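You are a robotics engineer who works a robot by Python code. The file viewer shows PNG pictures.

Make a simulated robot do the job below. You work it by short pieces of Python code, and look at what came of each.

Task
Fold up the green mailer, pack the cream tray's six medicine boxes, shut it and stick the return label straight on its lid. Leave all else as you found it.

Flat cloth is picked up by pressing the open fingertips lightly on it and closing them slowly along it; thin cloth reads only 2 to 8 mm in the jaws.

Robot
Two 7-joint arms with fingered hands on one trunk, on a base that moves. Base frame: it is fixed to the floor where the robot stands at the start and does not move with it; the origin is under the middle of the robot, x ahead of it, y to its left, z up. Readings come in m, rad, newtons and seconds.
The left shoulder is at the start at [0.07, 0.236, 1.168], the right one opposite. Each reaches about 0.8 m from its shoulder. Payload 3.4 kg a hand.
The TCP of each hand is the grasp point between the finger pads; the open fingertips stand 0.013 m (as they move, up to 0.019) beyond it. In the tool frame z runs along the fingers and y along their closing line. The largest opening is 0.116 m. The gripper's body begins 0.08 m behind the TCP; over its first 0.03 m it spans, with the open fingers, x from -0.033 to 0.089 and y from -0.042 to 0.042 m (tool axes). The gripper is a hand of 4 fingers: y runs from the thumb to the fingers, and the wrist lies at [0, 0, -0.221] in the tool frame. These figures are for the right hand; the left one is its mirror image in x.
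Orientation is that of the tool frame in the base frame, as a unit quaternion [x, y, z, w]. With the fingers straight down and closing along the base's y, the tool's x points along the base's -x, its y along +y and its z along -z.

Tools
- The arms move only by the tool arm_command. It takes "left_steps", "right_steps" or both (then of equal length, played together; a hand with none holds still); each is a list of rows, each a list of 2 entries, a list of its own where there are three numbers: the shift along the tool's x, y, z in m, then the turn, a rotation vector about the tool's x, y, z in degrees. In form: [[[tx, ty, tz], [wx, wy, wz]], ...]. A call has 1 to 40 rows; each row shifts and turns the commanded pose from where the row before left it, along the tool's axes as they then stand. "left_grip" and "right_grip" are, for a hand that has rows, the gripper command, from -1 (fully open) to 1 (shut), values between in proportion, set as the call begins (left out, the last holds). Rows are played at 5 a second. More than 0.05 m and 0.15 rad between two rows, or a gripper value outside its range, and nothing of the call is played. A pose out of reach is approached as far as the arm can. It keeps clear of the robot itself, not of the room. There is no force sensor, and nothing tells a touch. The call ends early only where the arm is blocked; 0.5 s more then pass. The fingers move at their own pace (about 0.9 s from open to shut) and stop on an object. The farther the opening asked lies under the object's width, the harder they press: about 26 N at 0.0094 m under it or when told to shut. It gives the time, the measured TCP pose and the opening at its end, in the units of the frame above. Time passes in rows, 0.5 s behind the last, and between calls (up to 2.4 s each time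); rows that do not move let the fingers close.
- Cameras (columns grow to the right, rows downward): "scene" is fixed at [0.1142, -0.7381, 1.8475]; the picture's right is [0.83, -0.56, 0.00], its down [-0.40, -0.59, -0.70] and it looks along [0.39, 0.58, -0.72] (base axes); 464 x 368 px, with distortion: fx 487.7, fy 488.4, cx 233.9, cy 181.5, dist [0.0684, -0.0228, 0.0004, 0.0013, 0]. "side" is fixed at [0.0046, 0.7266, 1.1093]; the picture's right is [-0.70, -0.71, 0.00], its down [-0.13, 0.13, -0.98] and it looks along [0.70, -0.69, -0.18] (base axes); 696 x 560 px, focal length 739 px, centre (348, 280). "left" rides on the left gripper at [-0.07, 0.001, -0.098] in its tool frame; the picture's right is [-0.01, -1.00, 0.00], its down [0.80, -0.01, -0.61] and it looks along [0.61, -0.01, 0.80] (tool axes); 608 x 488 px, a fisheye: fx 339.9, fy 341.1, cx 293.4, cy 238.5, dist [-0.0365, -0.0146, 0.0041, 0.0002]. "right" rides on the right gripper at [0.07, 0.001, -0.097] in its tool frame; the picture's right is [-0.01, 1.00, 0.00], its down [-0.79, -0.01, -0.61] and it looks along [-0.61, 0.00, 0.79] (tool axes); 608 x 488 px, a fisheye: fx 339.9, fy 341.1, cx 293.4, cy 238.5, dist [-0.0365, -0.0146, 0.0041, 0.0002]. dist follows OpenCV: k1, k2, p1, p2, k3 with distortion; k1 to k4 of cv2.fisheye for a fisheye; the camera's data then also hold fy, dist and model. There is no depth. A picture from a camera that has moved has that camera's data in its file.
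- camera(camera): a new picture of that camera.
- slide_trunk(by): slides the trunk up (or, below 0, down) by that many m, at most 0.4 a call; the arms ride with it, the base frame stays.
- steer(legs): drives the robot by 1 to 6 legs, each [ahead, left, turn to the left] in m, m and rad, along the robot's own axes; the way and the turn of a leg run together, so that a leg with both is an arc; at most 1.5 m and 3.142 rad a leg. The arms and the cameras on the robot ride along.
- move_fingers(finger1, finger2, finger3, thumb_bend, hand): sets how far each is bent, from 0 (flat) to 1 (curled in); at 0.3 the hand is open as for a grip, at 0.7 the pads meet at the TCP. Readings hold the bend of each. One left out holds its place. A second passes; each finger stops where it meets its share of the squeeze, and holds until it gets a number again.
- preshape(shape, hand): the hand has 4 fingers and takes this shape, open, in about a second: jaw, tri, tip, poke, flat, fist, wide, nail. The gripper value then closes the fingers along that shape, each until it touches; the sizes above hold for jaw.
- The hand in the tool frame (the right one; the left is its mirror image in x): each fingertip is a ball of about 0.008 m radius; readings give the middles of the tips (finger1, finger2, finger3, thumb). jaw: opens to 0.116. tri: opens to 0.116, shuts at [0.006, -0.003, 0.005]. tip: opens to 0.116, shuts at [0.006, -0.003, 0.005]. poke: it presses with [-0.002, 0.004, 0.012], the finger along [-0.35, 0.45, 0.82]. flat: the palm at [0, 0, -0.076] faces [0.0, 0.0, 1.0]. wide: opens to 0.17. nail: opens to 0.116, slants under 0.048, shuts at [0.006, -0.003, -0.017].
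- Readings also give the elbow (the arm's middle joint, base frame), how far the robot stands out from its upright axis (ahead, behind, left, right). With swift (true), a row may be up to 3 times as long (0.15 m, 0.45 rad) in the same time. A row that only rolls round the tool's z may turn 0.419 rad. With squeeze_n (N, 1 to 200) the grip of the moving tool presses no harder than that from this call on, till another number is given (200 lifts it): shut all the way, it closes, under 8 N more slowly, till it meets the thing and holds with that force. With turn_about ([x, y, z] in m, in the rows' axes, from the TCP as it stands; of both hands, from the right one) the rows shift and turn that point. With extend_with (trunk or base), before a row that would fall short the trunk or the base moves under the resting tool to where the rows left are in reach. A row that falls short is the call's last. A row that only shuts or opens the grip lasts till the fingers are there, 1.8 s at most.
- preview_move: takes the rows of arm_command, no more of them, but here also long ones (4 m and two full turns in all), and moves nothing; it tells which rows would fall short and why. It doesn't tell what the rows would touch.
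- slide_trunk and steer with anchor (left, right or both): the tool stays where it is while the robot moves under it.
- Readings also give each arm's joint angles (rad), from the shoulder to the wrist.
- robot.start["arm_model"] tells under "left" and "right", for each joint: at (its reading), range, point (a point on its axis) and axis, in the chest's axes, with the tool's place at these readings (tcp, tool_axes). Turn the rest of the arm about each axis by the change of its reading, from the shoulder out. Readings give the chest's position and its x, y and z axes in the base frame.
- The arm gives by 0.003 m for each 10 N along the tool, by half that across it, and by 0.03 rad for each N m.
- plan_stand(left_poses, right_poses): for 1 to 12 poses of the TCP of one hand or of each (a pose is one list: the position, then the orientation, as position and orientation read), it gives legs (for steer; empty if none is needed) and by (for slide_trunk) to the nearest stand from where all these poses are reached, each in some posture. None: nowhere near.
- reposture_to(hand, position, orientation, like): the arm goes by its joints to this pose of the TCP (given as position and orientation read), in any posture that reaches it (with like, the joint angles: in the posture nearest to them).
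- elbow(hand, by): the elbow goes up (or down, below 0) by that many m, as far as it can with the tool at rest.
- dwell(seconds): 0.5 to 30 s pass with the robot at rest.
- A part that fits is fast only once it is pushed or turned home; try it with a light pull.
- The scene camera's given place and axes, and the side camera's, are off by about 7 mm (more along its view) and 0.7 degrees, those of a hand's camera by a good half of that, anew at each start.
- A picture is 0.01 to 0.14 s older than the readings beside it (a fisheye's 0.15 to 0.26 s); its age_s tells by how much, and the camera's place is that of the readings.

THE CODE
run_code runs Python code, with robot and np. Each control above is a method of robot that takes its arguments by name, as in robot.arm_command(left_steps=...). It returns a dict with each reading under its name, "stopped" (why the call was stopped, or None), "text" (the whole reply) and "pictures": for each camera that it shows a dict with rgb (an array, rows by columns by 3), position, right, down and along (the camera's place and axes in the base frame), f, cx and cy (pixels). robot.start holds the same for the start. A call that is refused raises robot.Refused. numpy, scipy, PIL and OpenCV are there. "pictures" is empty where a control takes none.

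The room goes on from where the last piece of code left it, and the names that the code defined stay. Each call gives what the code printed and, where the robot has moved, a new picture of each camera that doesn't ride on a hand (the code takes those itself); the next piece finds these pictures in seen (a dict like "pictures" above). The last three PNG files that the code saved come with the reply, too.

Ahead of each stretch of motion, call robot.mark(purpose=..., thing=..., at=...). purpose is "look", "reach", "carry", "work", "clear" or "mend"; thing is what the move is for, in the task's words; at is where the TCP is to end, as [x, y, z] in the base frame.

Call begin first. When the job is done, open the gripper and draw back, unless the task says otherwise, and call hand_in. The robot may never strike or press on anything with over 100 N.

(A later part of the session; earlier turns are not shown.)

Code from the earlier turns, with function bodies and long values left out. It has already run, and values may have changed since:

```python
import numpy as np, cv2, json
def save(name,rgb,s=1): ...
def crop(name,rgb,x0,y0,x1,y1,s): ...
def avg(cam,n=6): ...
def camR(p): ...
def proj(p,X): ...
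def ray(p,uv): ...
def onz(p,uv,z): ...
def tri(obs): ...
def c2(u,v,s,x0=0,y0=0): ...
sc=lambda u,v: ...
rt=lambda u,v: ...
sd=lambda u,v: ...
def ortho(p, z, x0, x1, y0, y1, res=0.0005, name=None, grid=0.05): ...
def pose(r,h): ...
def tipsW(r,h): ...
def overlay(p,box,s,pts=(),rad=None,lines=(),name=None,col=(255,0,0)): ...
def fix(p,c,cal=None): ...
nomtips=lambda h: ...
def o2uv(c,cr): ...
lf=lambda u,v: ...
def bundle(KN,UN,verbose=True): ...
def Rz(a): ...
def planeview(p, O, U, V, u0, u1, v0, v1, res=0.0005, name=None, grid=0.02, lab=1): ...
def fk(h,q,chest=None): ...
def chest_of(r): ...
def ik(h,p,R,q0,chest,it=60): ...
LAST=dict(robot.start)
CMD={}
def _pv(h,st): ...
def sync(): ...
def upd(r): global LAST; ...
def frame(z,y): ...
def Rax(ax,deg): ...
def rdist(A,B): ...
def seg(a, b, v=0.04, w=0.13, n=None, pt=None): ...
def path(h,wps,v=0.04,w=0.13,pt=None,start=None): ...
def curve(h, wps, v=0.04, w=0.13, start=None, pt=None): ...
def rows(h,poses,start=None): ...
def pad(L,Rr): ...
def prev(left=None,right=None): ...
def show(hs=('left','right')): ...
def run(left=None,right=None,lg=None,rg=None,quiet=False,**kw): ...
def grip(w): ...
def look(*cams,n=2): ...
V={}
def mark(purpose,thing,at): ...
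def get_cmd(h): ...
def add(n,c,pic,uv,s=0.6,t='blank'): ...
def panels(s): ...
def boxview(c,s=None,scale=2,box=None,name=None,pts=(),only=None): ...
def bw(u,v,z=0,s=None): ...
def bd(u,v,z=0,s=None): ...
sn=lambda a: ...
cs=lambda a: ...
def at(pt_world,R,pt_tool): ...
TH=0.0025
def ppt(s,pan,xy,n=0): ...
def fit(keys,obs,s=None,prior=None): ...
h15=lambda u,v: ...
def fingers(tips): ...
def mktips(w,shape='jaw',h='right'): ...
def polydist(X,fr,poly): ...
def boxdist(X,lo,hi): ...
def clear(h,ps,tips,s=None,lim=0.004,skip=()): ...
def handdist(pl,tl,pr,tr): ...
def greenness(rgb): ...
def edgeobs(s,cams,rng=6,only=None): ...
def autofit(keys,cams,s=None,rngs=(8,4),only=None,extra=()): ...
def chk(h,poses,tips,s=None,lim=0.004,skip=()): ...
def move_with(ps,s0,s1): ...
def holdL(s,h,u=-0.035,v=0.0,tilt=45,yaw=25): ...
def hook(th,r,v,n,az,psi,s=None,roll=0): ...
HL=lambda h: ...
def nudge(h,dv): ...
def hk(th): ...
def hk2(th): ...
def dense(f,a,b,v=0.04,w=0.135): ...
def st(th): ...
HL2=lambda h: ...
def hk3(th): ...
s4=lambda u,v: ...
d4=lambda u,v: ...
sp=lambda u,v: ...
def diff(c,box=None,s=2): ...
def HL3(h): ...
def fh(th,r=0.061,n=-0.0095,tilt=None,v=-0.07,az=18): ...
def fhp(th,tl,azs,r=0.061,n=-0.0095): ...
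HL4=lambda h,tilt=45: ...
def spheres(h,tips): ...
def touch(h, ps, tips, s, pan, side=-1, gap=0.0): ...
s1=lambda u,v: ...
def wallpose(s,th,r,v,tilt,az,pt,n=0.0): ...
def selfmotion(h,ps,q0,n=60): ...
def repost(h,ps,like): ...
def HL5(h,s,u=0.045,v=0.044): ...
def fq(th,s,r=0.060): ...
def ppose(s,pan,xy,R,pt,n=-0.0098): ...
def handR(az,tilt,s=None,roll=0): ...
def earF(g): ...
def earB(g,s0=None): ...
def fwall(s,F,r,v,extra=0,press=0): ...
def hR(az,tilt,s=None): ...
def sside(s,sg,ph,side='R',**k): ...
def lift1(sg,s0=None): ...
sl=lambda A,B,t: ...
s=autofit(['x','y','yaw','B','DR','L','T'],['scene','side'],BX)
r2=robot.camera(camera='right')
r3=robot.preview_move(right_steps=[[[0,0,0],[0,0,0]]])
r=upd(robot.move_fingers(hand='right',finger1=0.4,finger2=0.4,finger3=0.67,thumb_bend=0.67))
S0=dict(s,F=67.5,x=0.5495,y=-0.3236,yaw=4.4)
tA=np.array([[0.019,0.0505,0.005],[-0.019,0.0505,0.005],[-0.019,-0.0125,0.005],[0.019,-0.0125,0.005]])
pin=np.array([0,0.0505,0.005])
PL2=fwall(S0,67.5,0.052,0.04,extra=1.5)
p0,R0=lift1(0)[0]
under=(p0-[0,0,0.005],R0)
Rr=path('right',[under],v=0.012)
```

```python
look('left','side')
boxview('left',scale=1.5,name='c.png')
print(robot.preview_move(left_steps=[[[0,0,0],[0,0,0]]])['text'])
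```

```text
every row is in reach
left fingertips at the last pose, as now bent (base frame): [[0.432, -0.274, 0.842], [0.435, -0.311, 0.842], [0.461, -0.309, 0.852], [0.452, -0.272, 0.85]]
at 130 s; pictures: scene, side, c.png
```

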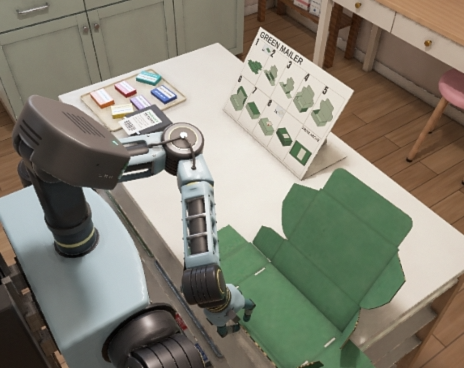

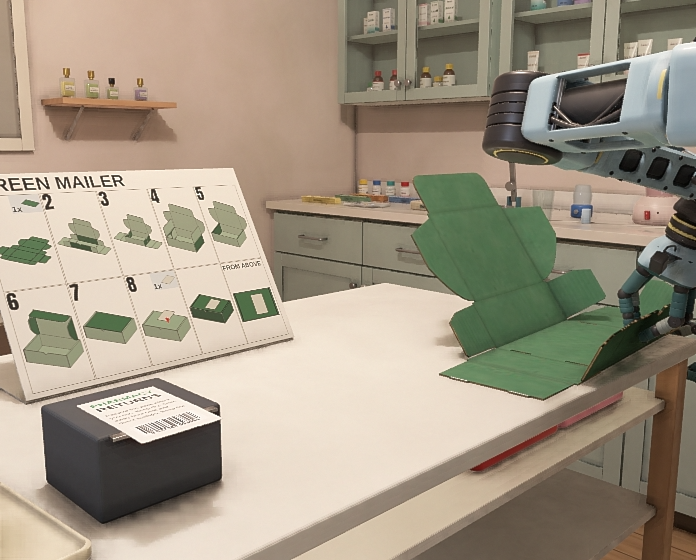

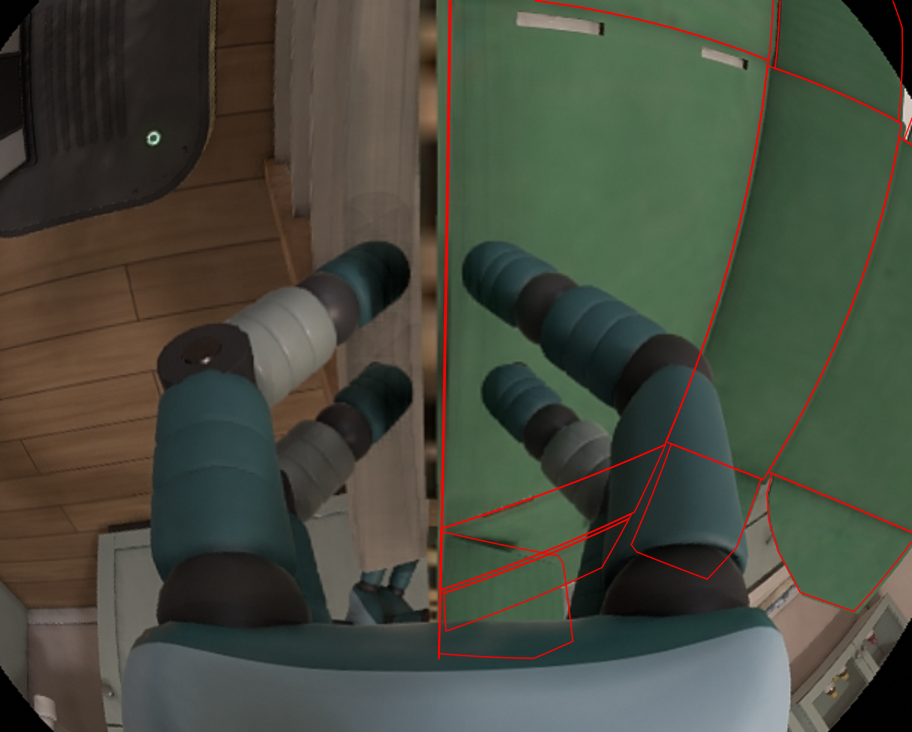

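```python
run([PL2],None,lg=1.0,squeeze_n=200)
print(LAST['left_fingertips'],LAST['left_bend'])
look('left','side','scene')
boxview('left',scale=1.5,name='c.png')
```

```text
t 130.6
left p [ 0.4448 -0.2916  0.8521] err mm [1.1 0.  0.1] deg [ 0.1  0.1 -0.3] w 0.0001 q [ 1.54 -0.1  -1.84  1.95 -2.01  1.54  2.18] elb [ 0.48 -0.02  1.13]
[[-0.0193, 0.0076, 0.0047], [0.0185, 0.0075, 0.0045], [0.0192, -0.005, 0.003], [-0.0194, -0.0043, 0.0038]] [0.7, 0.7, 0.72, 0.7]
at 131 s; pictures: scene, side, c.png
```

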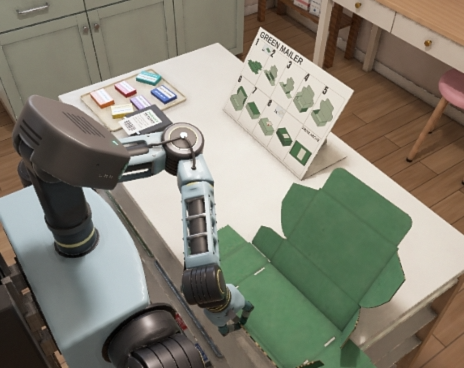

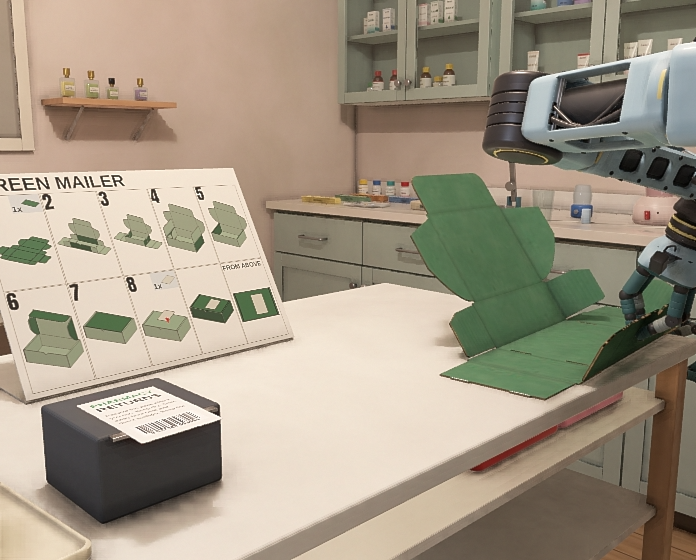

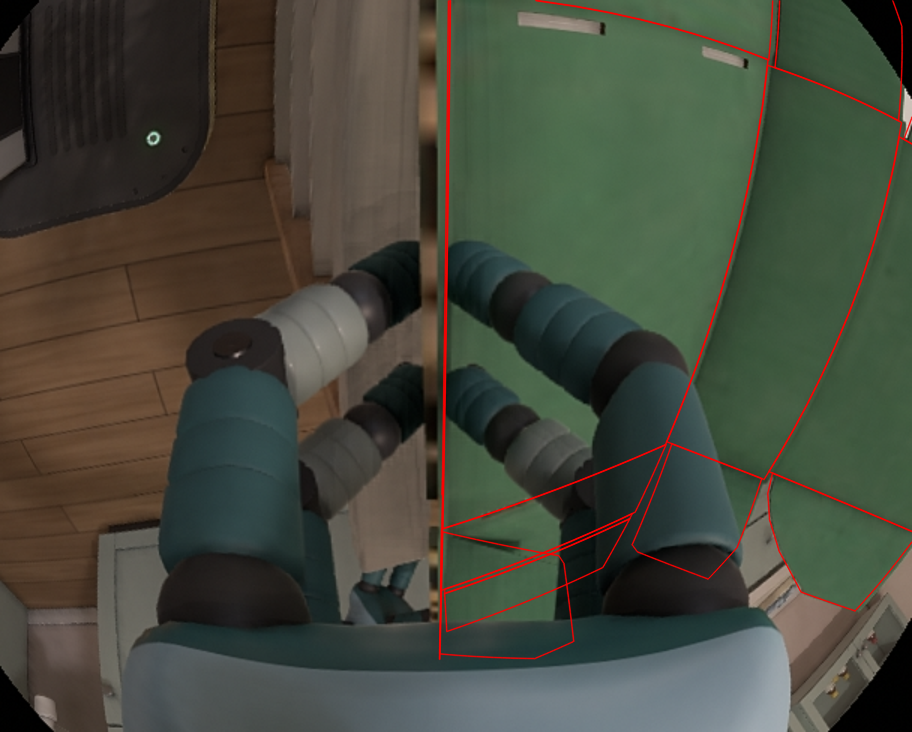

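```python
Rr,tt=dense(lambda g:lift1(g)[0],0,68,v=0.025,w=0.1)
Rr=[lift1(0)[0]]+Rr; print(len(Rr))
PL3=fwall(S0,67.5,0.052,0.04,extra=1.5,press=0.001)
if prev([PL3],Rr):
    mark('work','right side wall of the mailer',Rr[-1][0])
    run([PL3],Rr)
look()
s=lift1(68)[1]; s.update(EFR=76,EBR=74)
boxview('scene',s,scale=4,box=(170,150,464,368),name='a.png'); boxview('right',s,scale=1.5,name='b.png'); boxview('left',s,scale=1.5,name='c.png')
print(LAST['left_fingertips'],LAST['right_fingertips'])
```

```text
10
every row is in reach
t 133.3
left p [ 0.4439 -0.2919  0.8499] err mm [-0.2 -0.3 -1.1] deg [ 0.3 -0.1 -0.1] w 0.0001 q [ 1.54 -0.1  -1.85  1.95 -2.01  1.54  2.18] elb [ 0.48 -0.03  1.13]
right p [ 0.5391 -0.5113  0.867 ] err mm [-0.1 -1.4  0.8] deg [0.1 0.1 0.1] w 0.0442 q [-0.01  0.99 -0.07  1.43  2.24 -1.57 -1.73] elb [ 0.24 -0.67  1.  ]
[[-0.0193, 0.0076, 0.0047], [0.0185, 0.0075, 0.0045], [0.0192, -0.005, 0.003], [-0.0194, -0.0043, 0.0038]] [[0.0195, 0.0477, 0.005], [-0.0186, 0.0503, 0.0052], [-0.0193, -0.0133, 0.0047], [0.0201, -0.0115, 0.0052]]
at 133 s; pictures: scene, side, a.png, b.png, c.png
```

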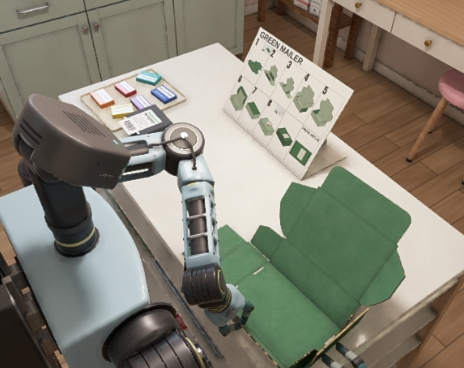

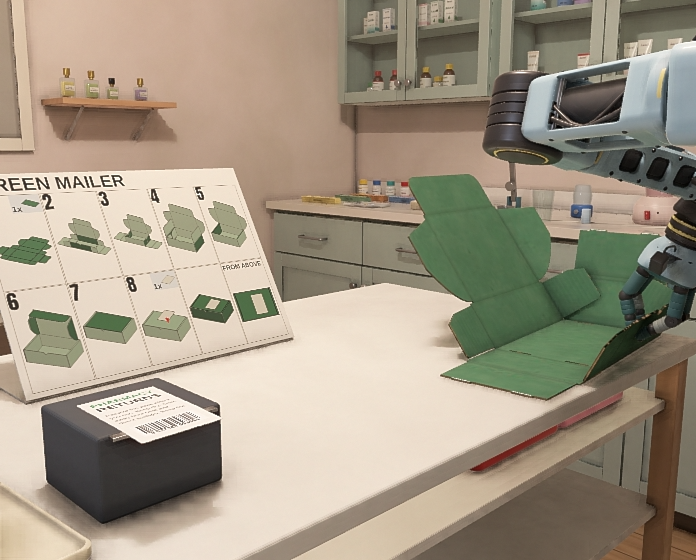

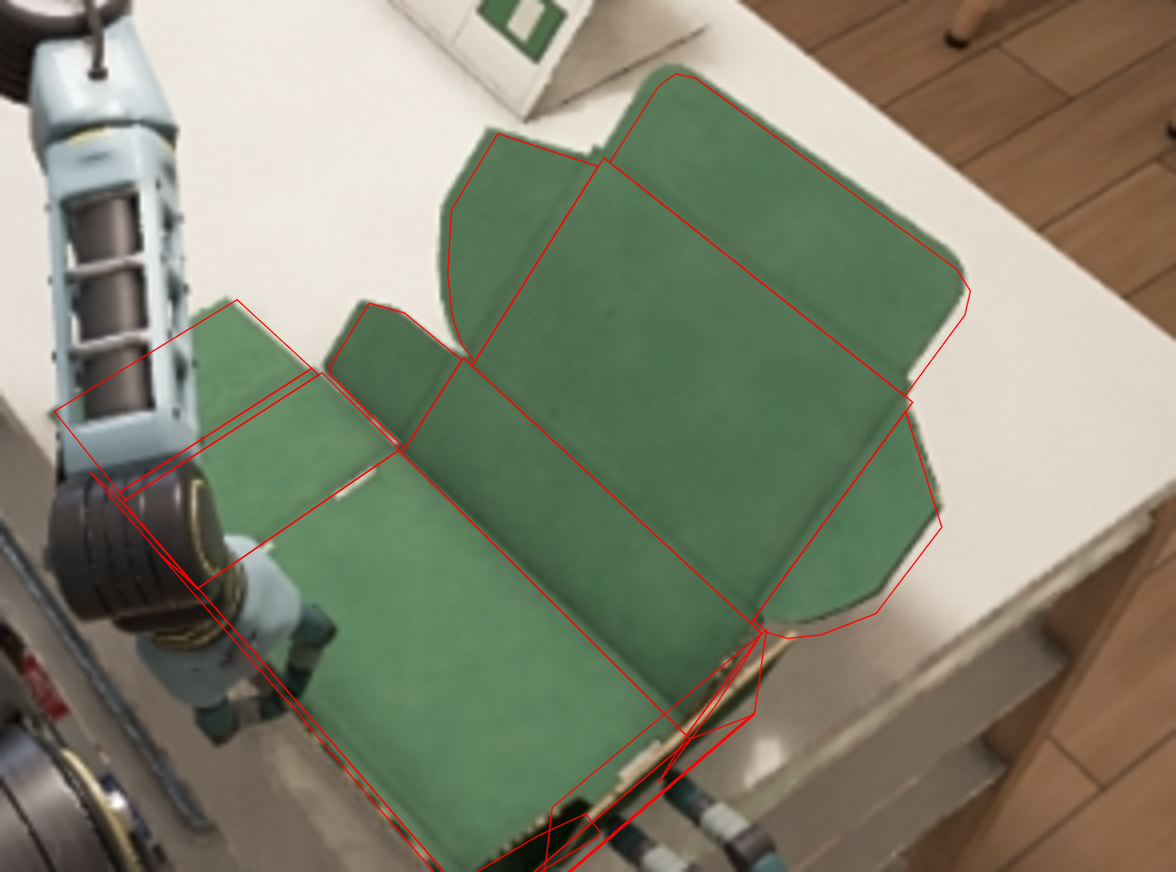

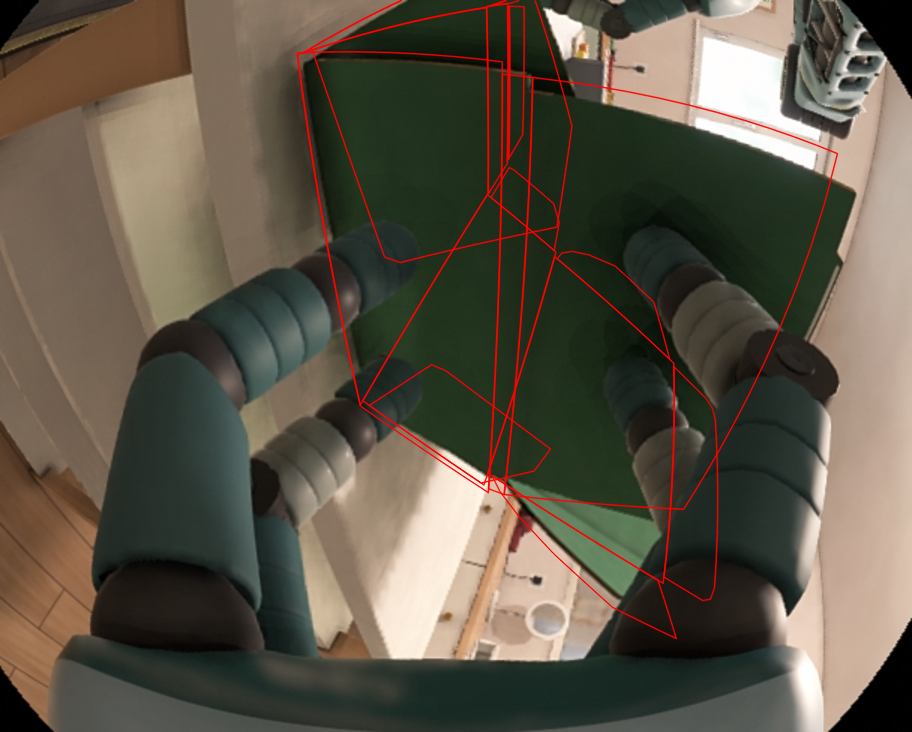

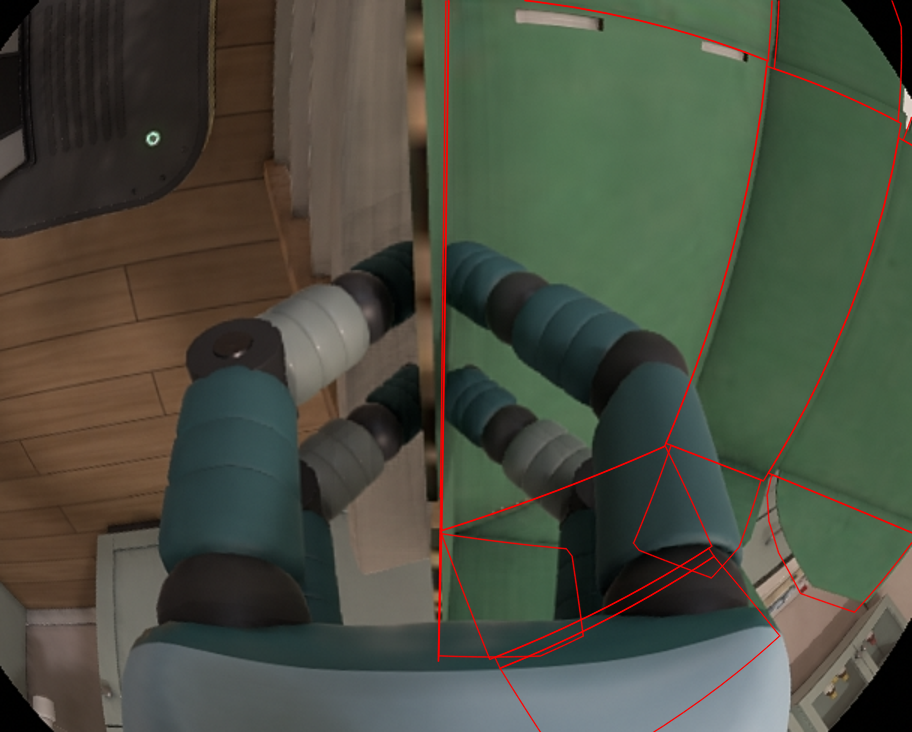

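```python
s1=autofit(['x','y','yaw','roll','B','DR','L'],['scene','side'],s,only=['L','T','DL','DR','EBL','IL','SL','B'])
O,Rp=panels(s)[1]['SR']; print('sy',Rp[:,1]@bd(1,0,0,s))
im=V['right']['rgb'].astype(float); im=(255*(im/255)**0.55).clip(0,255).astype(np.uint8)
from PIL import Image
Image.fromarray(im).resize((1216,976),Image.LANCZOS).save('b.png')
boxview('side',s1,scale=4,box=(400,160,696,410),name='a.png')
```

```text
['scene', 'side'] 150 {'x': 0.5531, 'y': -0.3211, 'yaw': 6.0, 'roll': -0.1, 'B': 53.2, 'DR': 34.5, 'L': 0.6}
sy 0.9999999999999998
at 133 s; pictures: b.png, a.png
```

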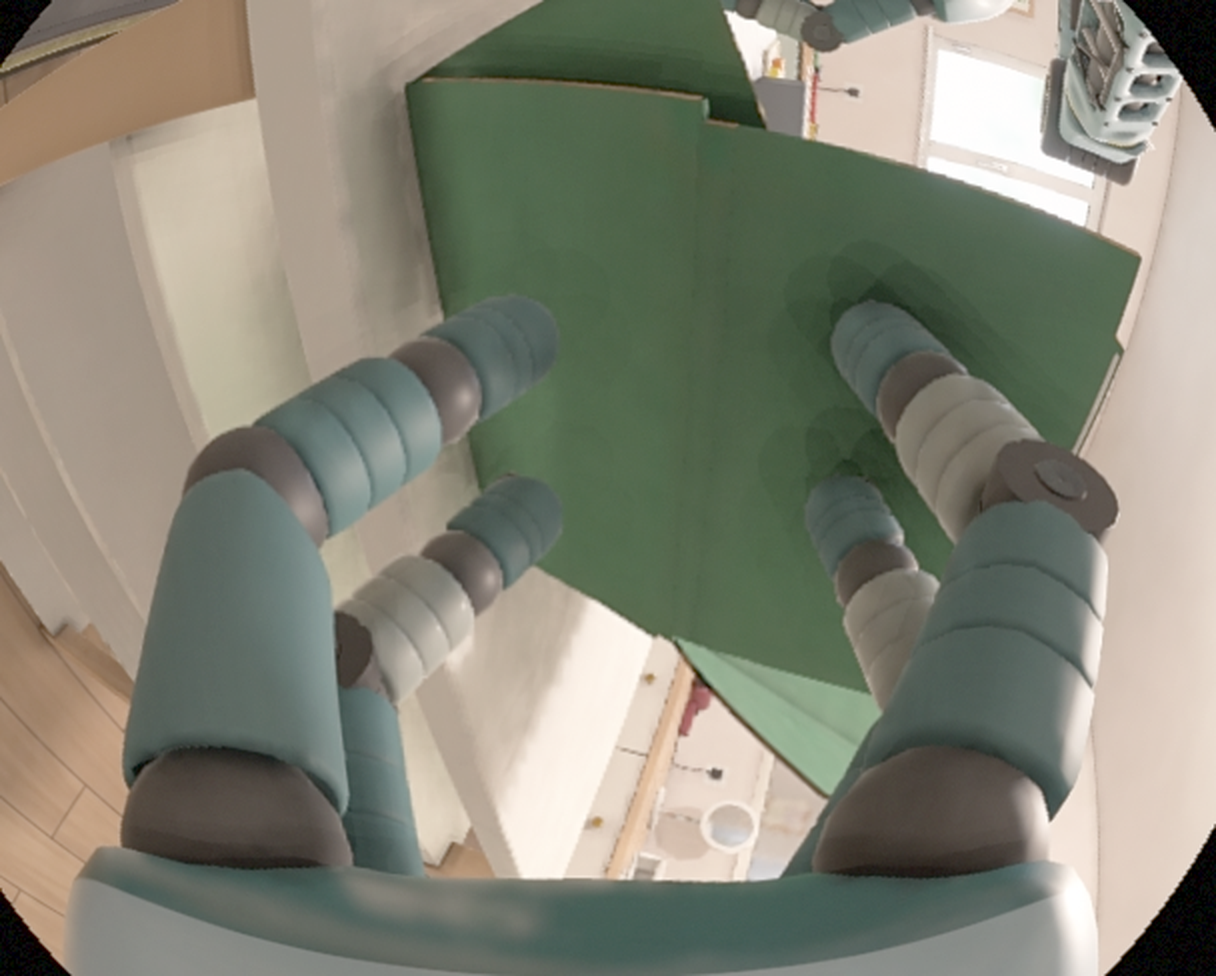

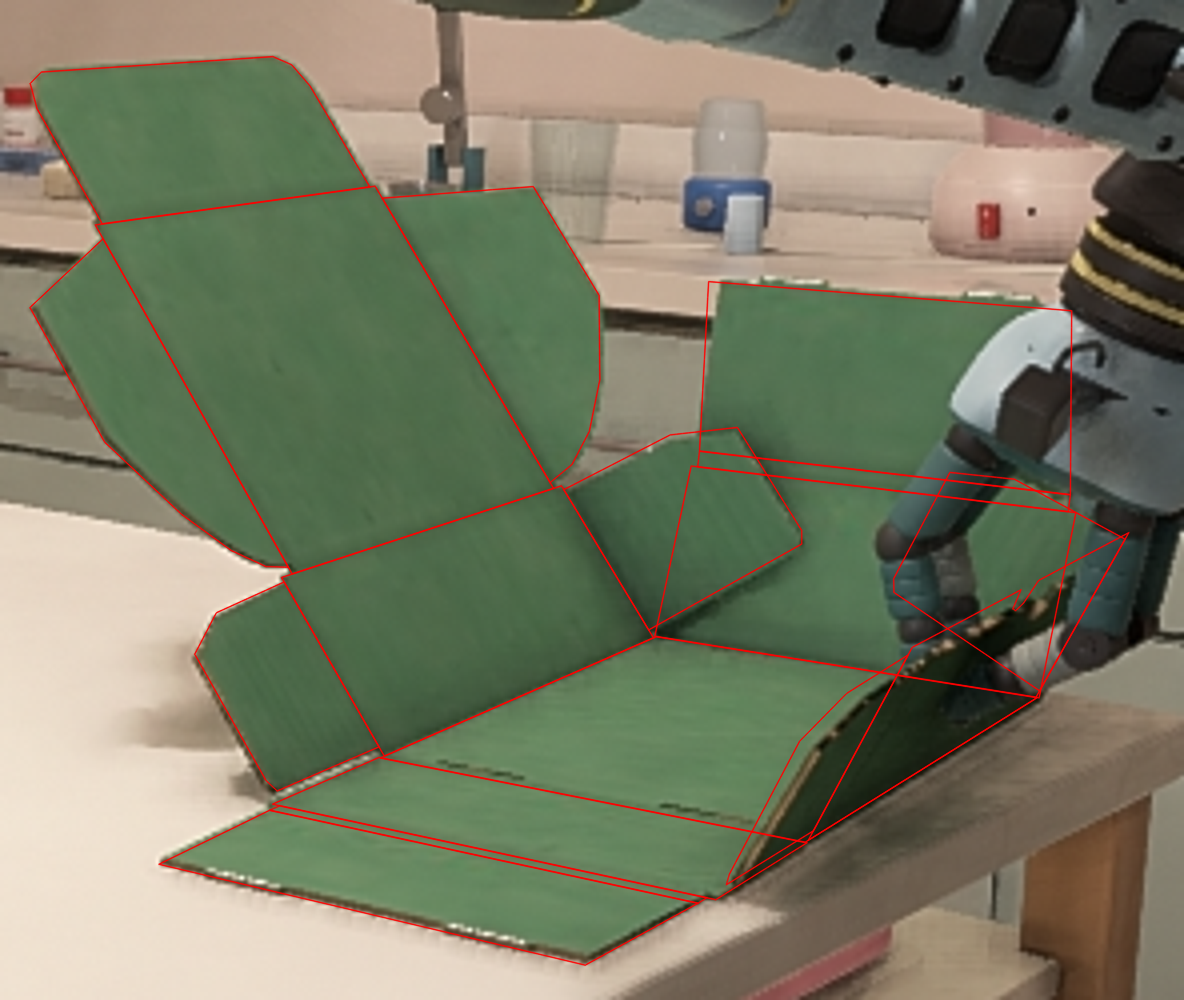

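```python
h2=lambda x,y:np.array([(x+0.5)/2-0.5,(y+0.5)/2-0.5])
obs=[('right','SR',(0,-83.5,-1.25),h2(407,88)),('right','SR',(78,-83.5,-1.25),h2(703,98)),('right','IR',(77,-76,-1.25),h2(1139,258)),('right','SR',(78,83.5,-1.25),h2(655,637)),
 ('right','IR',[(0,79,-1.25),(77,76,-1.25)],h2(860,692)),('right','SR',[(0,83.5,-1.25),(78,83.5,-1.25)],h2(545,572)),('right','SR',[(0,-83.5,-1.25),(0,83.5,-1.25)],h2(476,480)),
 ('side','IR',(77,76,0),np.array([400+720/4,160+284/4]))]
s2=fit(['SR','AR','IR'],obs,s1)
s3=fit(['x','y','SR','IR'],obs,dict(s1,AR=10))
for t in (s2,s3):
    O,Rp=panels(t)[1]['IR']; print(np.round((tipsW(LAST,'right')-O)@Rp*1000,1))
O,Rp=panels(s1)[1]['F']; print('left tips in F',np.round((tipsW(LAST,'left')-O)@Rp*1000,1))
```

```text
{'SR': 77.1, 'AR': -9.7, 'IR': 15.1} res [-5.6  2.6 -0.1  5.  -1.6  5.   8.9 -0.2  0.4 -2.6 -2.6 -1.4 -3.3]
{'x': 0.5507, 'y': -0.3183, 'SR': 73.5, 'IR': -2.3} res [-2.8 -2.7 -4.5  0.3 -0.7  1.   6.5 -0.3  0.4  0.4 -0.1  0.1 -2.7]
[[ 30.9 -50.6 -16.6]
 [ 33.7 -12.6 -20.3]
 [-23.3 -14.8 -48.5]
 [-22.5 -53.7 -42.1]]
[[ 32.  -48.5 -16. ]
 [ 34.9 -10.6 -19.6]
 [-21.4 -12.7 -49.1]
 [-20.7 -51.6 -42.8]]
left tips in F [[ 51.6 -59.9 -10.1]
 [ 51.9 -22.1 -11.1]
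 [ 53.1 -21.    1.4]
 [ 52.2 -59.6   1.8]]
at 133 s; pictures: none, as the robot has not moved
```

```python
S1=dict(s1,roll=0,x=0.5525,y=-0.3205,F=63)
# the pinch point as it stands, and the hinge under it
pl,Rl=CMD['left']; pp=pl+Rl@[0,0.0015,0.005]
loc=Rz(-S1['yaw'])@(pp-bw(-0.0813,0,TH/2,S1)); print('pinch in hinge frame',loc*1000,'F',np.degrees(np.arctan2(loc[2],-loc[0])),'r',np.hypot(loc[0],loc[2]))
F0=np.degrees(np.arctan2(loc[2],-loc[0])); r0=np.hypot(loc[0],loc[2]); ax=bd(0,1,0,S1)
def pullF(t):
    F=F0+(90-F0)*t; r=r0+0.001*np.interp(t,[0,0.25,0.5,1],[0,0.8,0.3,-1.5])
    return at(bw(-0.0813,loc[1],TH/2,S1)+r*bd(-cs(F),0,sn(F),S1),Rz(0.6*t)@Rax(ax,(97-69)*min(1,t*1.15))@Rl,[0,0.0015,0.005])
Lr=[pullF(t) for t in np.linspace(0,1,7)[1:]]
Rr=[lift1(g)[0] for g in np.linspace(68,73,7)[1:]]
print(Lr[-1][1][:,2],handdist(Lr[-1],mktips(0.002,'jaw','left'),Rr[-1],tA))
if prev(Lr,Rr):
    mark('work','front wall of the mailer',Lr[-1][0]); run(Lr,Rr)
look()
s=dict(S1,F=90,SR=82,AR=5,IR=5,EFR=88,EBR=82)
s=autofit(['x','y','yaw','B'],['scene','side'],s,only=['L','T','DL','DR','EBL','IL','SL','B'])
boxview('side',s,scale=4,box=(400,160,696,410),name='a.png'); boxview('right',s,scale=1.5,name='b.png'); boxview('left',s,scale=1.5,name='c.png')
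O,Rp=panels(s)[1]['F']; print('left tips in F',np.round((tipsW(LAST,'left')-O)@Rp*1000,1))
```

```text
pinch in hinge frame [-23.0543  40.1049  46.5803] F 63.66748549802244 r 0.0519733240090891
[-0.12   -0.0241 -0.9925] (149, 'palm', 'f1_nail')
every row is in reach
t 135.1
left p [ 0.4698 -0.289   0.8547] err mm [ 0.3 -0.1  0.2] deg [ 0.1  0.  -0.3] w 0.0001 q [ 1.42  0.07 -1.66  1.68 -1.61  1.46  1.69] elb [0.48 0.02 1.1 ]
right p [ 0.5396 -0.5003  0.8697] err mm [ 0.1 -2.6  0.1] deg [-0.1  0.2  0.1] w 0.0469 q [ 0.02  1.   -0.09  1.47  2.21 -1.57 -1.69] elb [ 0.24 -0.67  1.  ]
['scene', 'side'] 153 {'x': 0.5543, 'y': -0.3193, 'yaw': 6.7, 'B': 53.1}
left tips in F [[ 51.5 -59.5  -6.6]
 [ 52.1 -21.7  -7.7]
 [ 52.1 -20.6   4.9]
 [ 50.9 -59.2   5.3]]
at 135 s; pictures: scene, side, a.png, b.png, c.png
```

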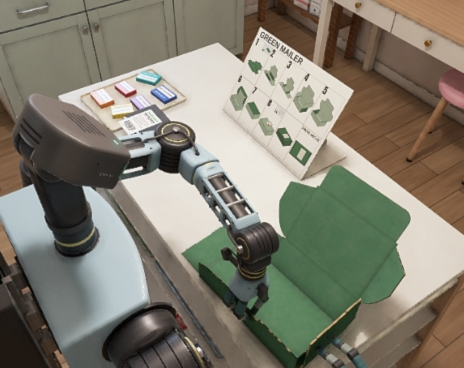

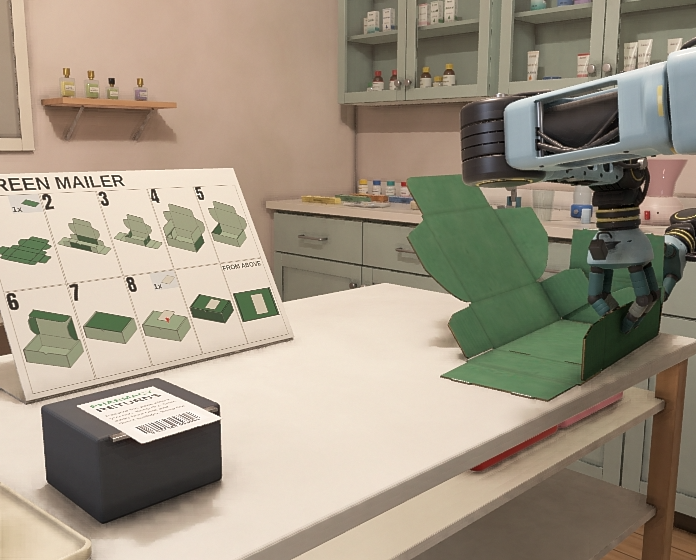

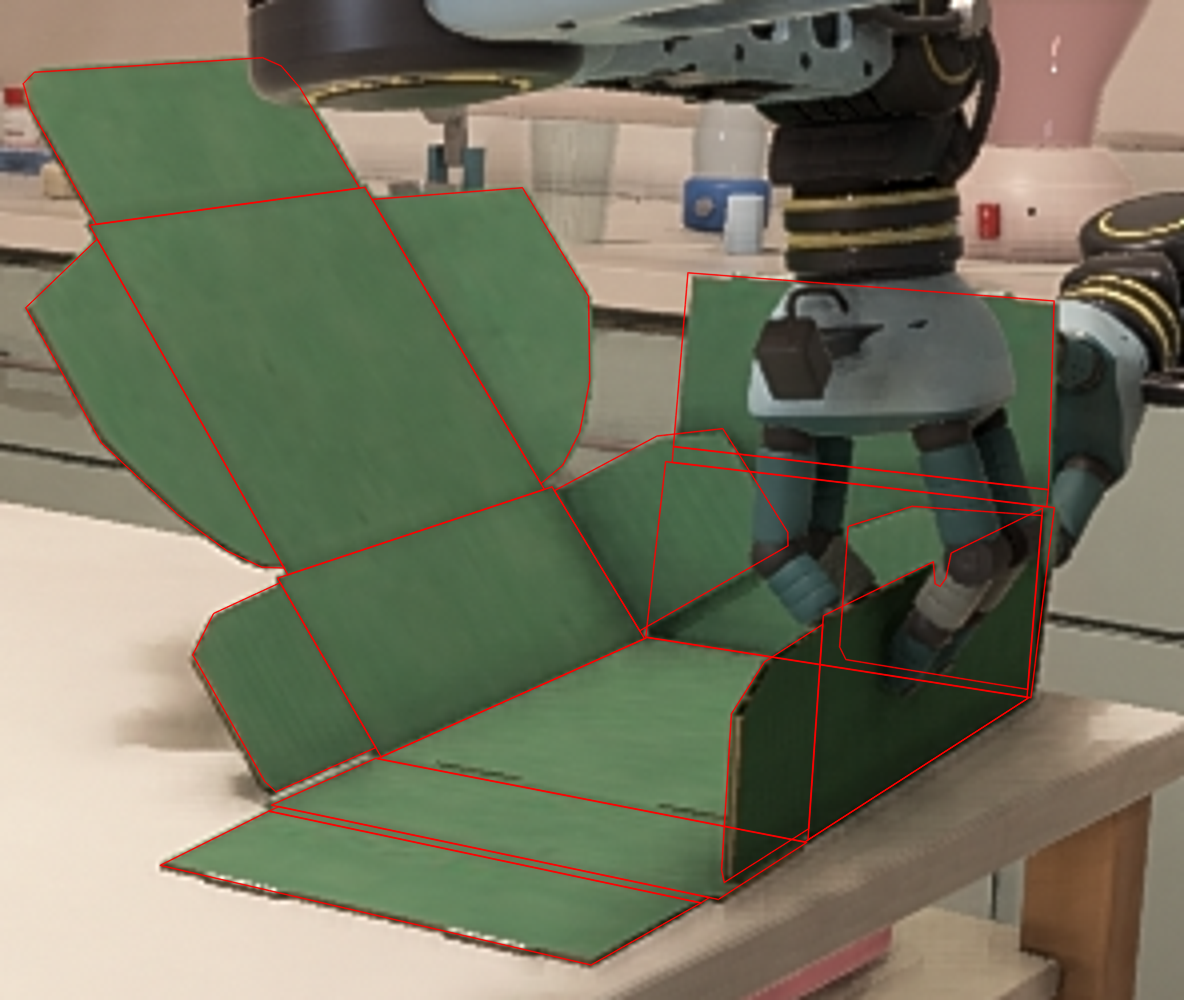

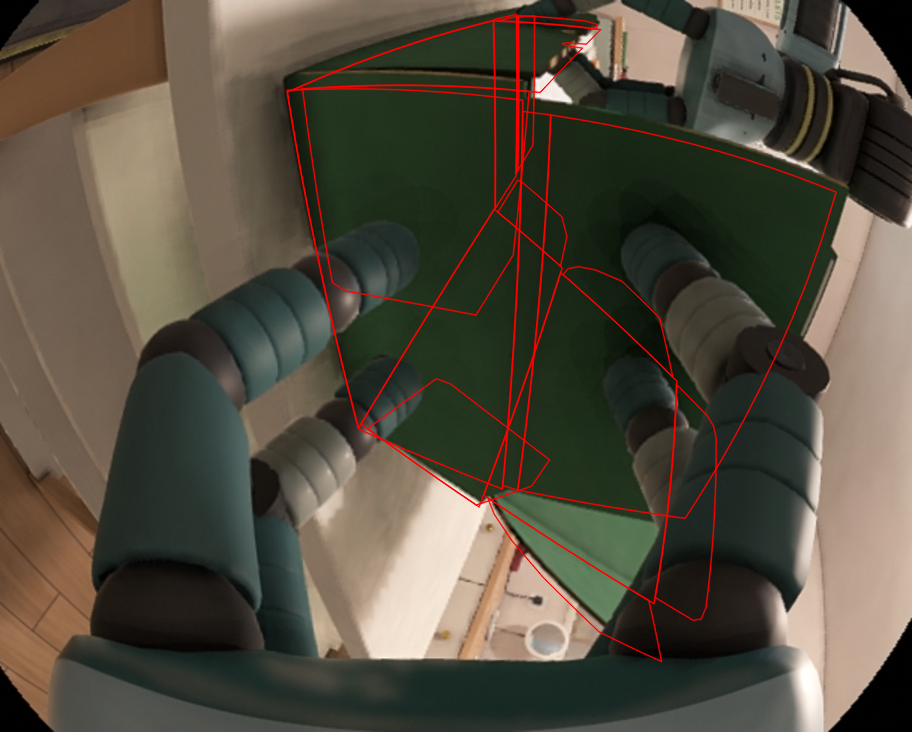

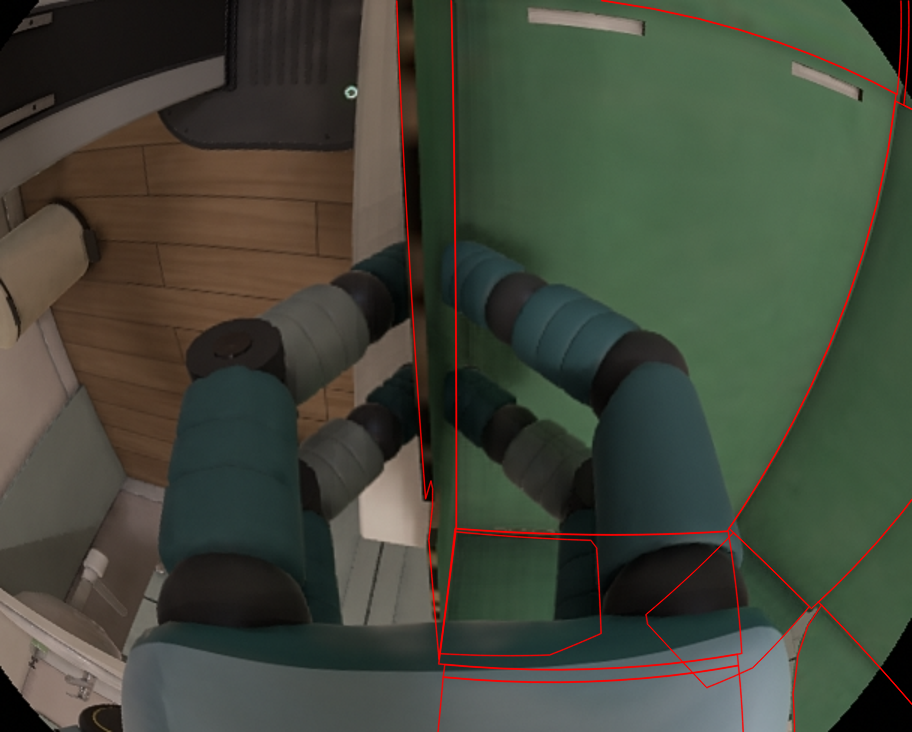

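```python
S2=dict(s,x=0.554,y=-0.3193,yaw=6.7); BX=dict(S2)
pout=np.array([0,-0.0125,0.005])
def roll(tilt,z0,v0=-0.1345,u0=-0.033,s=None):
    s=s or S2; return at(bw(u0,v0,z0,s),handR(90,tilt,s),pout)
print(np.round(Rz(-S2['yaw'])@(CMD['right'][0]+CMD['right'][1]@pout-bw(0,0,0,S2))*1000,1), np.degrees(np.arccos(-CMD['right'][1][2,2])))
def phi_of(ps,tips,s,side='R',lo=0,hi=180):
    C,Rr_,N=spheres('right',tips); X=ps[0]+C@ps[1].T; k=[i for i,n in enumerate(N) if n[:2] in('f1','f2')]
    for ph in np.arange(hi,lo,-1.):
        t=sside(s,90,ph,side); pol,FR=panels(t)
        if (polydist(X[k],FR['I'+side],pol['I'+side])-Rr_[k]).min()<0: 
            O,Rp=FR['I'+side]; return ph,np.round((ps[0]+ps[1]@pin-O)@Rp*1000)
W=[roll(69,0.066,-0.143),roll(57,0.0665),roll(45,0.066)]
Rr=curve('right',W,v=0.014,w=0.09,pt=pin); print(len(Rr))
for ps in Rr+[roll(t,0.066) for t in (35,25,12,0)]+[roll(0,z) for z in (0.05,0.04,0.03,0.022)]:
    ph=phi_of(ps,tA,S2,hi=175); t=sside(S2,90,ph[0]+1 if ph else 0,B=np.interp(ph[0] if ph else 0,[30,90],[53,90]),EBR=90,EFR=90)
    print(ph,clear('right',ps,tA,t,lim=0.008),handdist(CMD['left'],mktips(0.002,'jaw','left'),ps,tA))
prev(None,Rr+[roll(t,0.066) for t in (35,25,12,0)]+[roll(0,0.025)])
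```

```text
[ -35.1 -175.2   58.1] 69.5
8
None {'IR': ('f1_nail', 3.9)} (138, 'palm', 'f1_nail')
(np.float64(9.0), array([ 37., -33., -11.])) {'IR': ('f1_nail', 0.5)} (126, 'palm', 'f1_nail')
(np.float64(22.0), array([ 38., -33.,  -9.])) {'SR': ('th_nail', 7.2), 'IR': ('f2_tip', 0.5)} (115, 'palm', 'f1_nail')
(np.float64(33.0), array([ 39., -33.,  -9.])) {'EFR': ('th_tip', 6.4), 'SR': ('th_tip', 3.4), 'IR': ('f2_tip', 0.1)} (106, 'palm', 'f1_nail')
(np.float64(43.0), array([ 39., -33.,  -9.])) {'EFR': ('f3_tip', 3.7), 'SR': ('f3_tip', 0.7), 'AR': ('f3_tip', 6.9), 'IR': ('f2_tip', 0.2)} (100, 'palm', 'f1_nail')
(np.float64(51.0), array([ 40., -33.,  -9.])) {'EFR': ('f3_tip', 2.7), 'SR': ('f3_tip', -0.3), 'AR': ('f3_tip', 6.3), 'IR': ('f2_tip', 0.6)} (95, 'palm', 'f1_nail')
(np.float64(57.0), array([ 40., -33.,  -9.])) {'EFR': ('f3_tip', 2.4), 'SR': ('f3_tip', -0.6), 'AR': ('f3_tip', 6.3), 'IR': ('f2_tip', 0.0)} (92, 'palm', 'f1_nail')
(np.float64(64.0), array([ 39., -33.,  -9.])) {'EFR': ('th_tip', 3.3), 'SR': ('th_tip', 0.3), 'AR': ('th_tip', 7.1), 'IR': ('f2_tip', 0.5)} (89, 'f3_prox', 'f1_nail')
(np.float64(78.0), array([ 41., -33.,  -9.])) {'EFR': ('f3_tip', 3.3), 'SR': ('f3_tip', 0.3), 'AR': ('f3_tip', 7.1), 'IR': ('f1_tip', 0.7)} (82, 'f3_prox', 'f1_nail')
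(np.float64(91.0), array([ 42., -33.,  -9.])) {'EFR': ('f3_tip', 3.3), 'SR': ('f3_tip', 0.3), 'AR': ('f3_tip', 7.1), 'IR': ('f1_tip', 0.7)} (77, 'f3_prox', 'f1_nail')
(np.float64(106.0), array([ 46., -33.,  -9.])) {'EFR': ('f3_tip', 3.3), 'SR': ('f3_tip', 0.3), 'AR': ('f3_tip', 7.1), 'IR': ('f1_tip', 0.2)} (73, 'palm', 'f1_prox')
(np.float64(120.0), array([ 49., -33.,  -9.])) {'EFR': ('th_tip', 3.3), 'SR': ('th_tip', 0.3), 'AR': ('f3_dist', 5.8), 'IR': ('f1_tip', 0.9)} (50, 'wrist', 'wrist')
(np.float64(133.0), array([ 56., -33.,  -9.])) {'EFR': ('th_tip', 3.3), 'SR': ('th_tip', 0.3), 'IR': ('f1_tip', 0.4)} (50, 'wrist', 'wrist')
(np.float64(140.0), array([ 62., -33.,  -9.])) {'EFR': ('th_tip', 3.3), 'SR': ('th_tip', 0.3), 'IR': ('f1_tip', 1.0)} (50, 'wrist', 'wrist')
(np.float64(145.0), array([ 69., -33.,  -9.])) {'EFR': ('th_tip', 3.3), 'SR': ('th_tip', 0.3), 'IR': ('f1_tip', 0.9)} (51, 'wrist', 'wrist')
(np.float64(148.0), array([ 75., -33.,  -8.])) {'EFR': ('th_tip', 3.3), 'SR': ('th_tip', 0.3), 'IR': ('f1_tip', 0.4)} (52, 'wrist', 'wrist')
every row is in reach
at 135 s; pictures: scene, side
```

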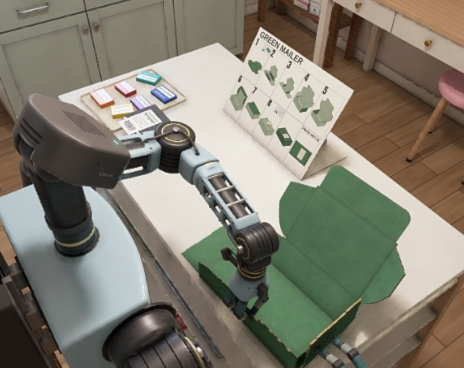

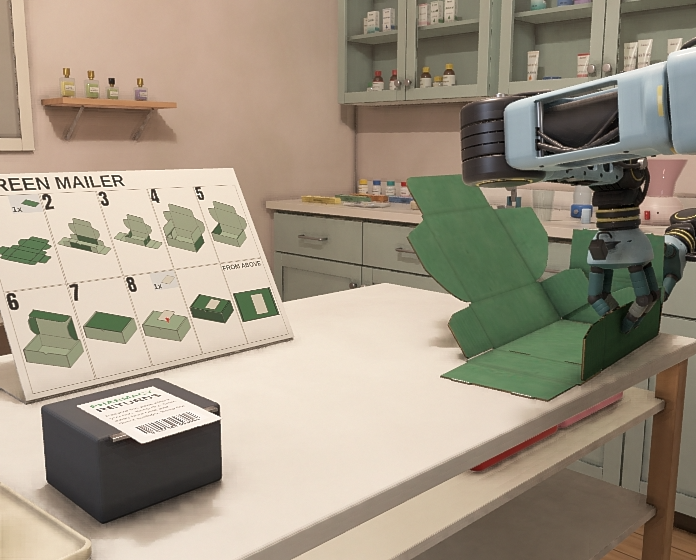

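```python
mark('work','right side wall of the mailer',Rr[-1][0]); run(None,Rr)
print(LAST['right_fingertips'])
look()
s=sside(S2,90,62,EFR=90,EBR=95)
s=autofit(['x','y','yaw','B'],['scene','side'],s,rngs=(12,8,4),only=['L','T','DL','DR','EBL','IL','SL','B'])
boxview('side',s,scale=4,box=(400,160,696,410),name='a.png'); boxview('right',s,scale=1.5,name='b.png'); boxview('scene',s,scale=5,box=(230,200,430,368),name='c.png')
```

```text
t 137.2
right p [ 0.5371 -0.4519  0.8784] err mm [ 0.8 -0.4  2. ] deg [0.6 0.2 0.2] w 0.0453 q [ 0.17  1.12 -0.25  1.83  1.9  -1.46 -1.38] elb [ 0.26 -0.69  1.03]
[[0.0188, 0.0482, 0.0069], [-0.0186, 0.0503, 0.0052], [-0.0193, -0.0133, 0.0047], [0.0201, -0.0115, 0.0052]]
['scene', 'side'] 163 {'x': 0.5546, 'y': -0.3184, 'yaw': 6.9, 'B': 53.7}
at 137 s; pictures: scene, side, a.png, b.png, c.png
```

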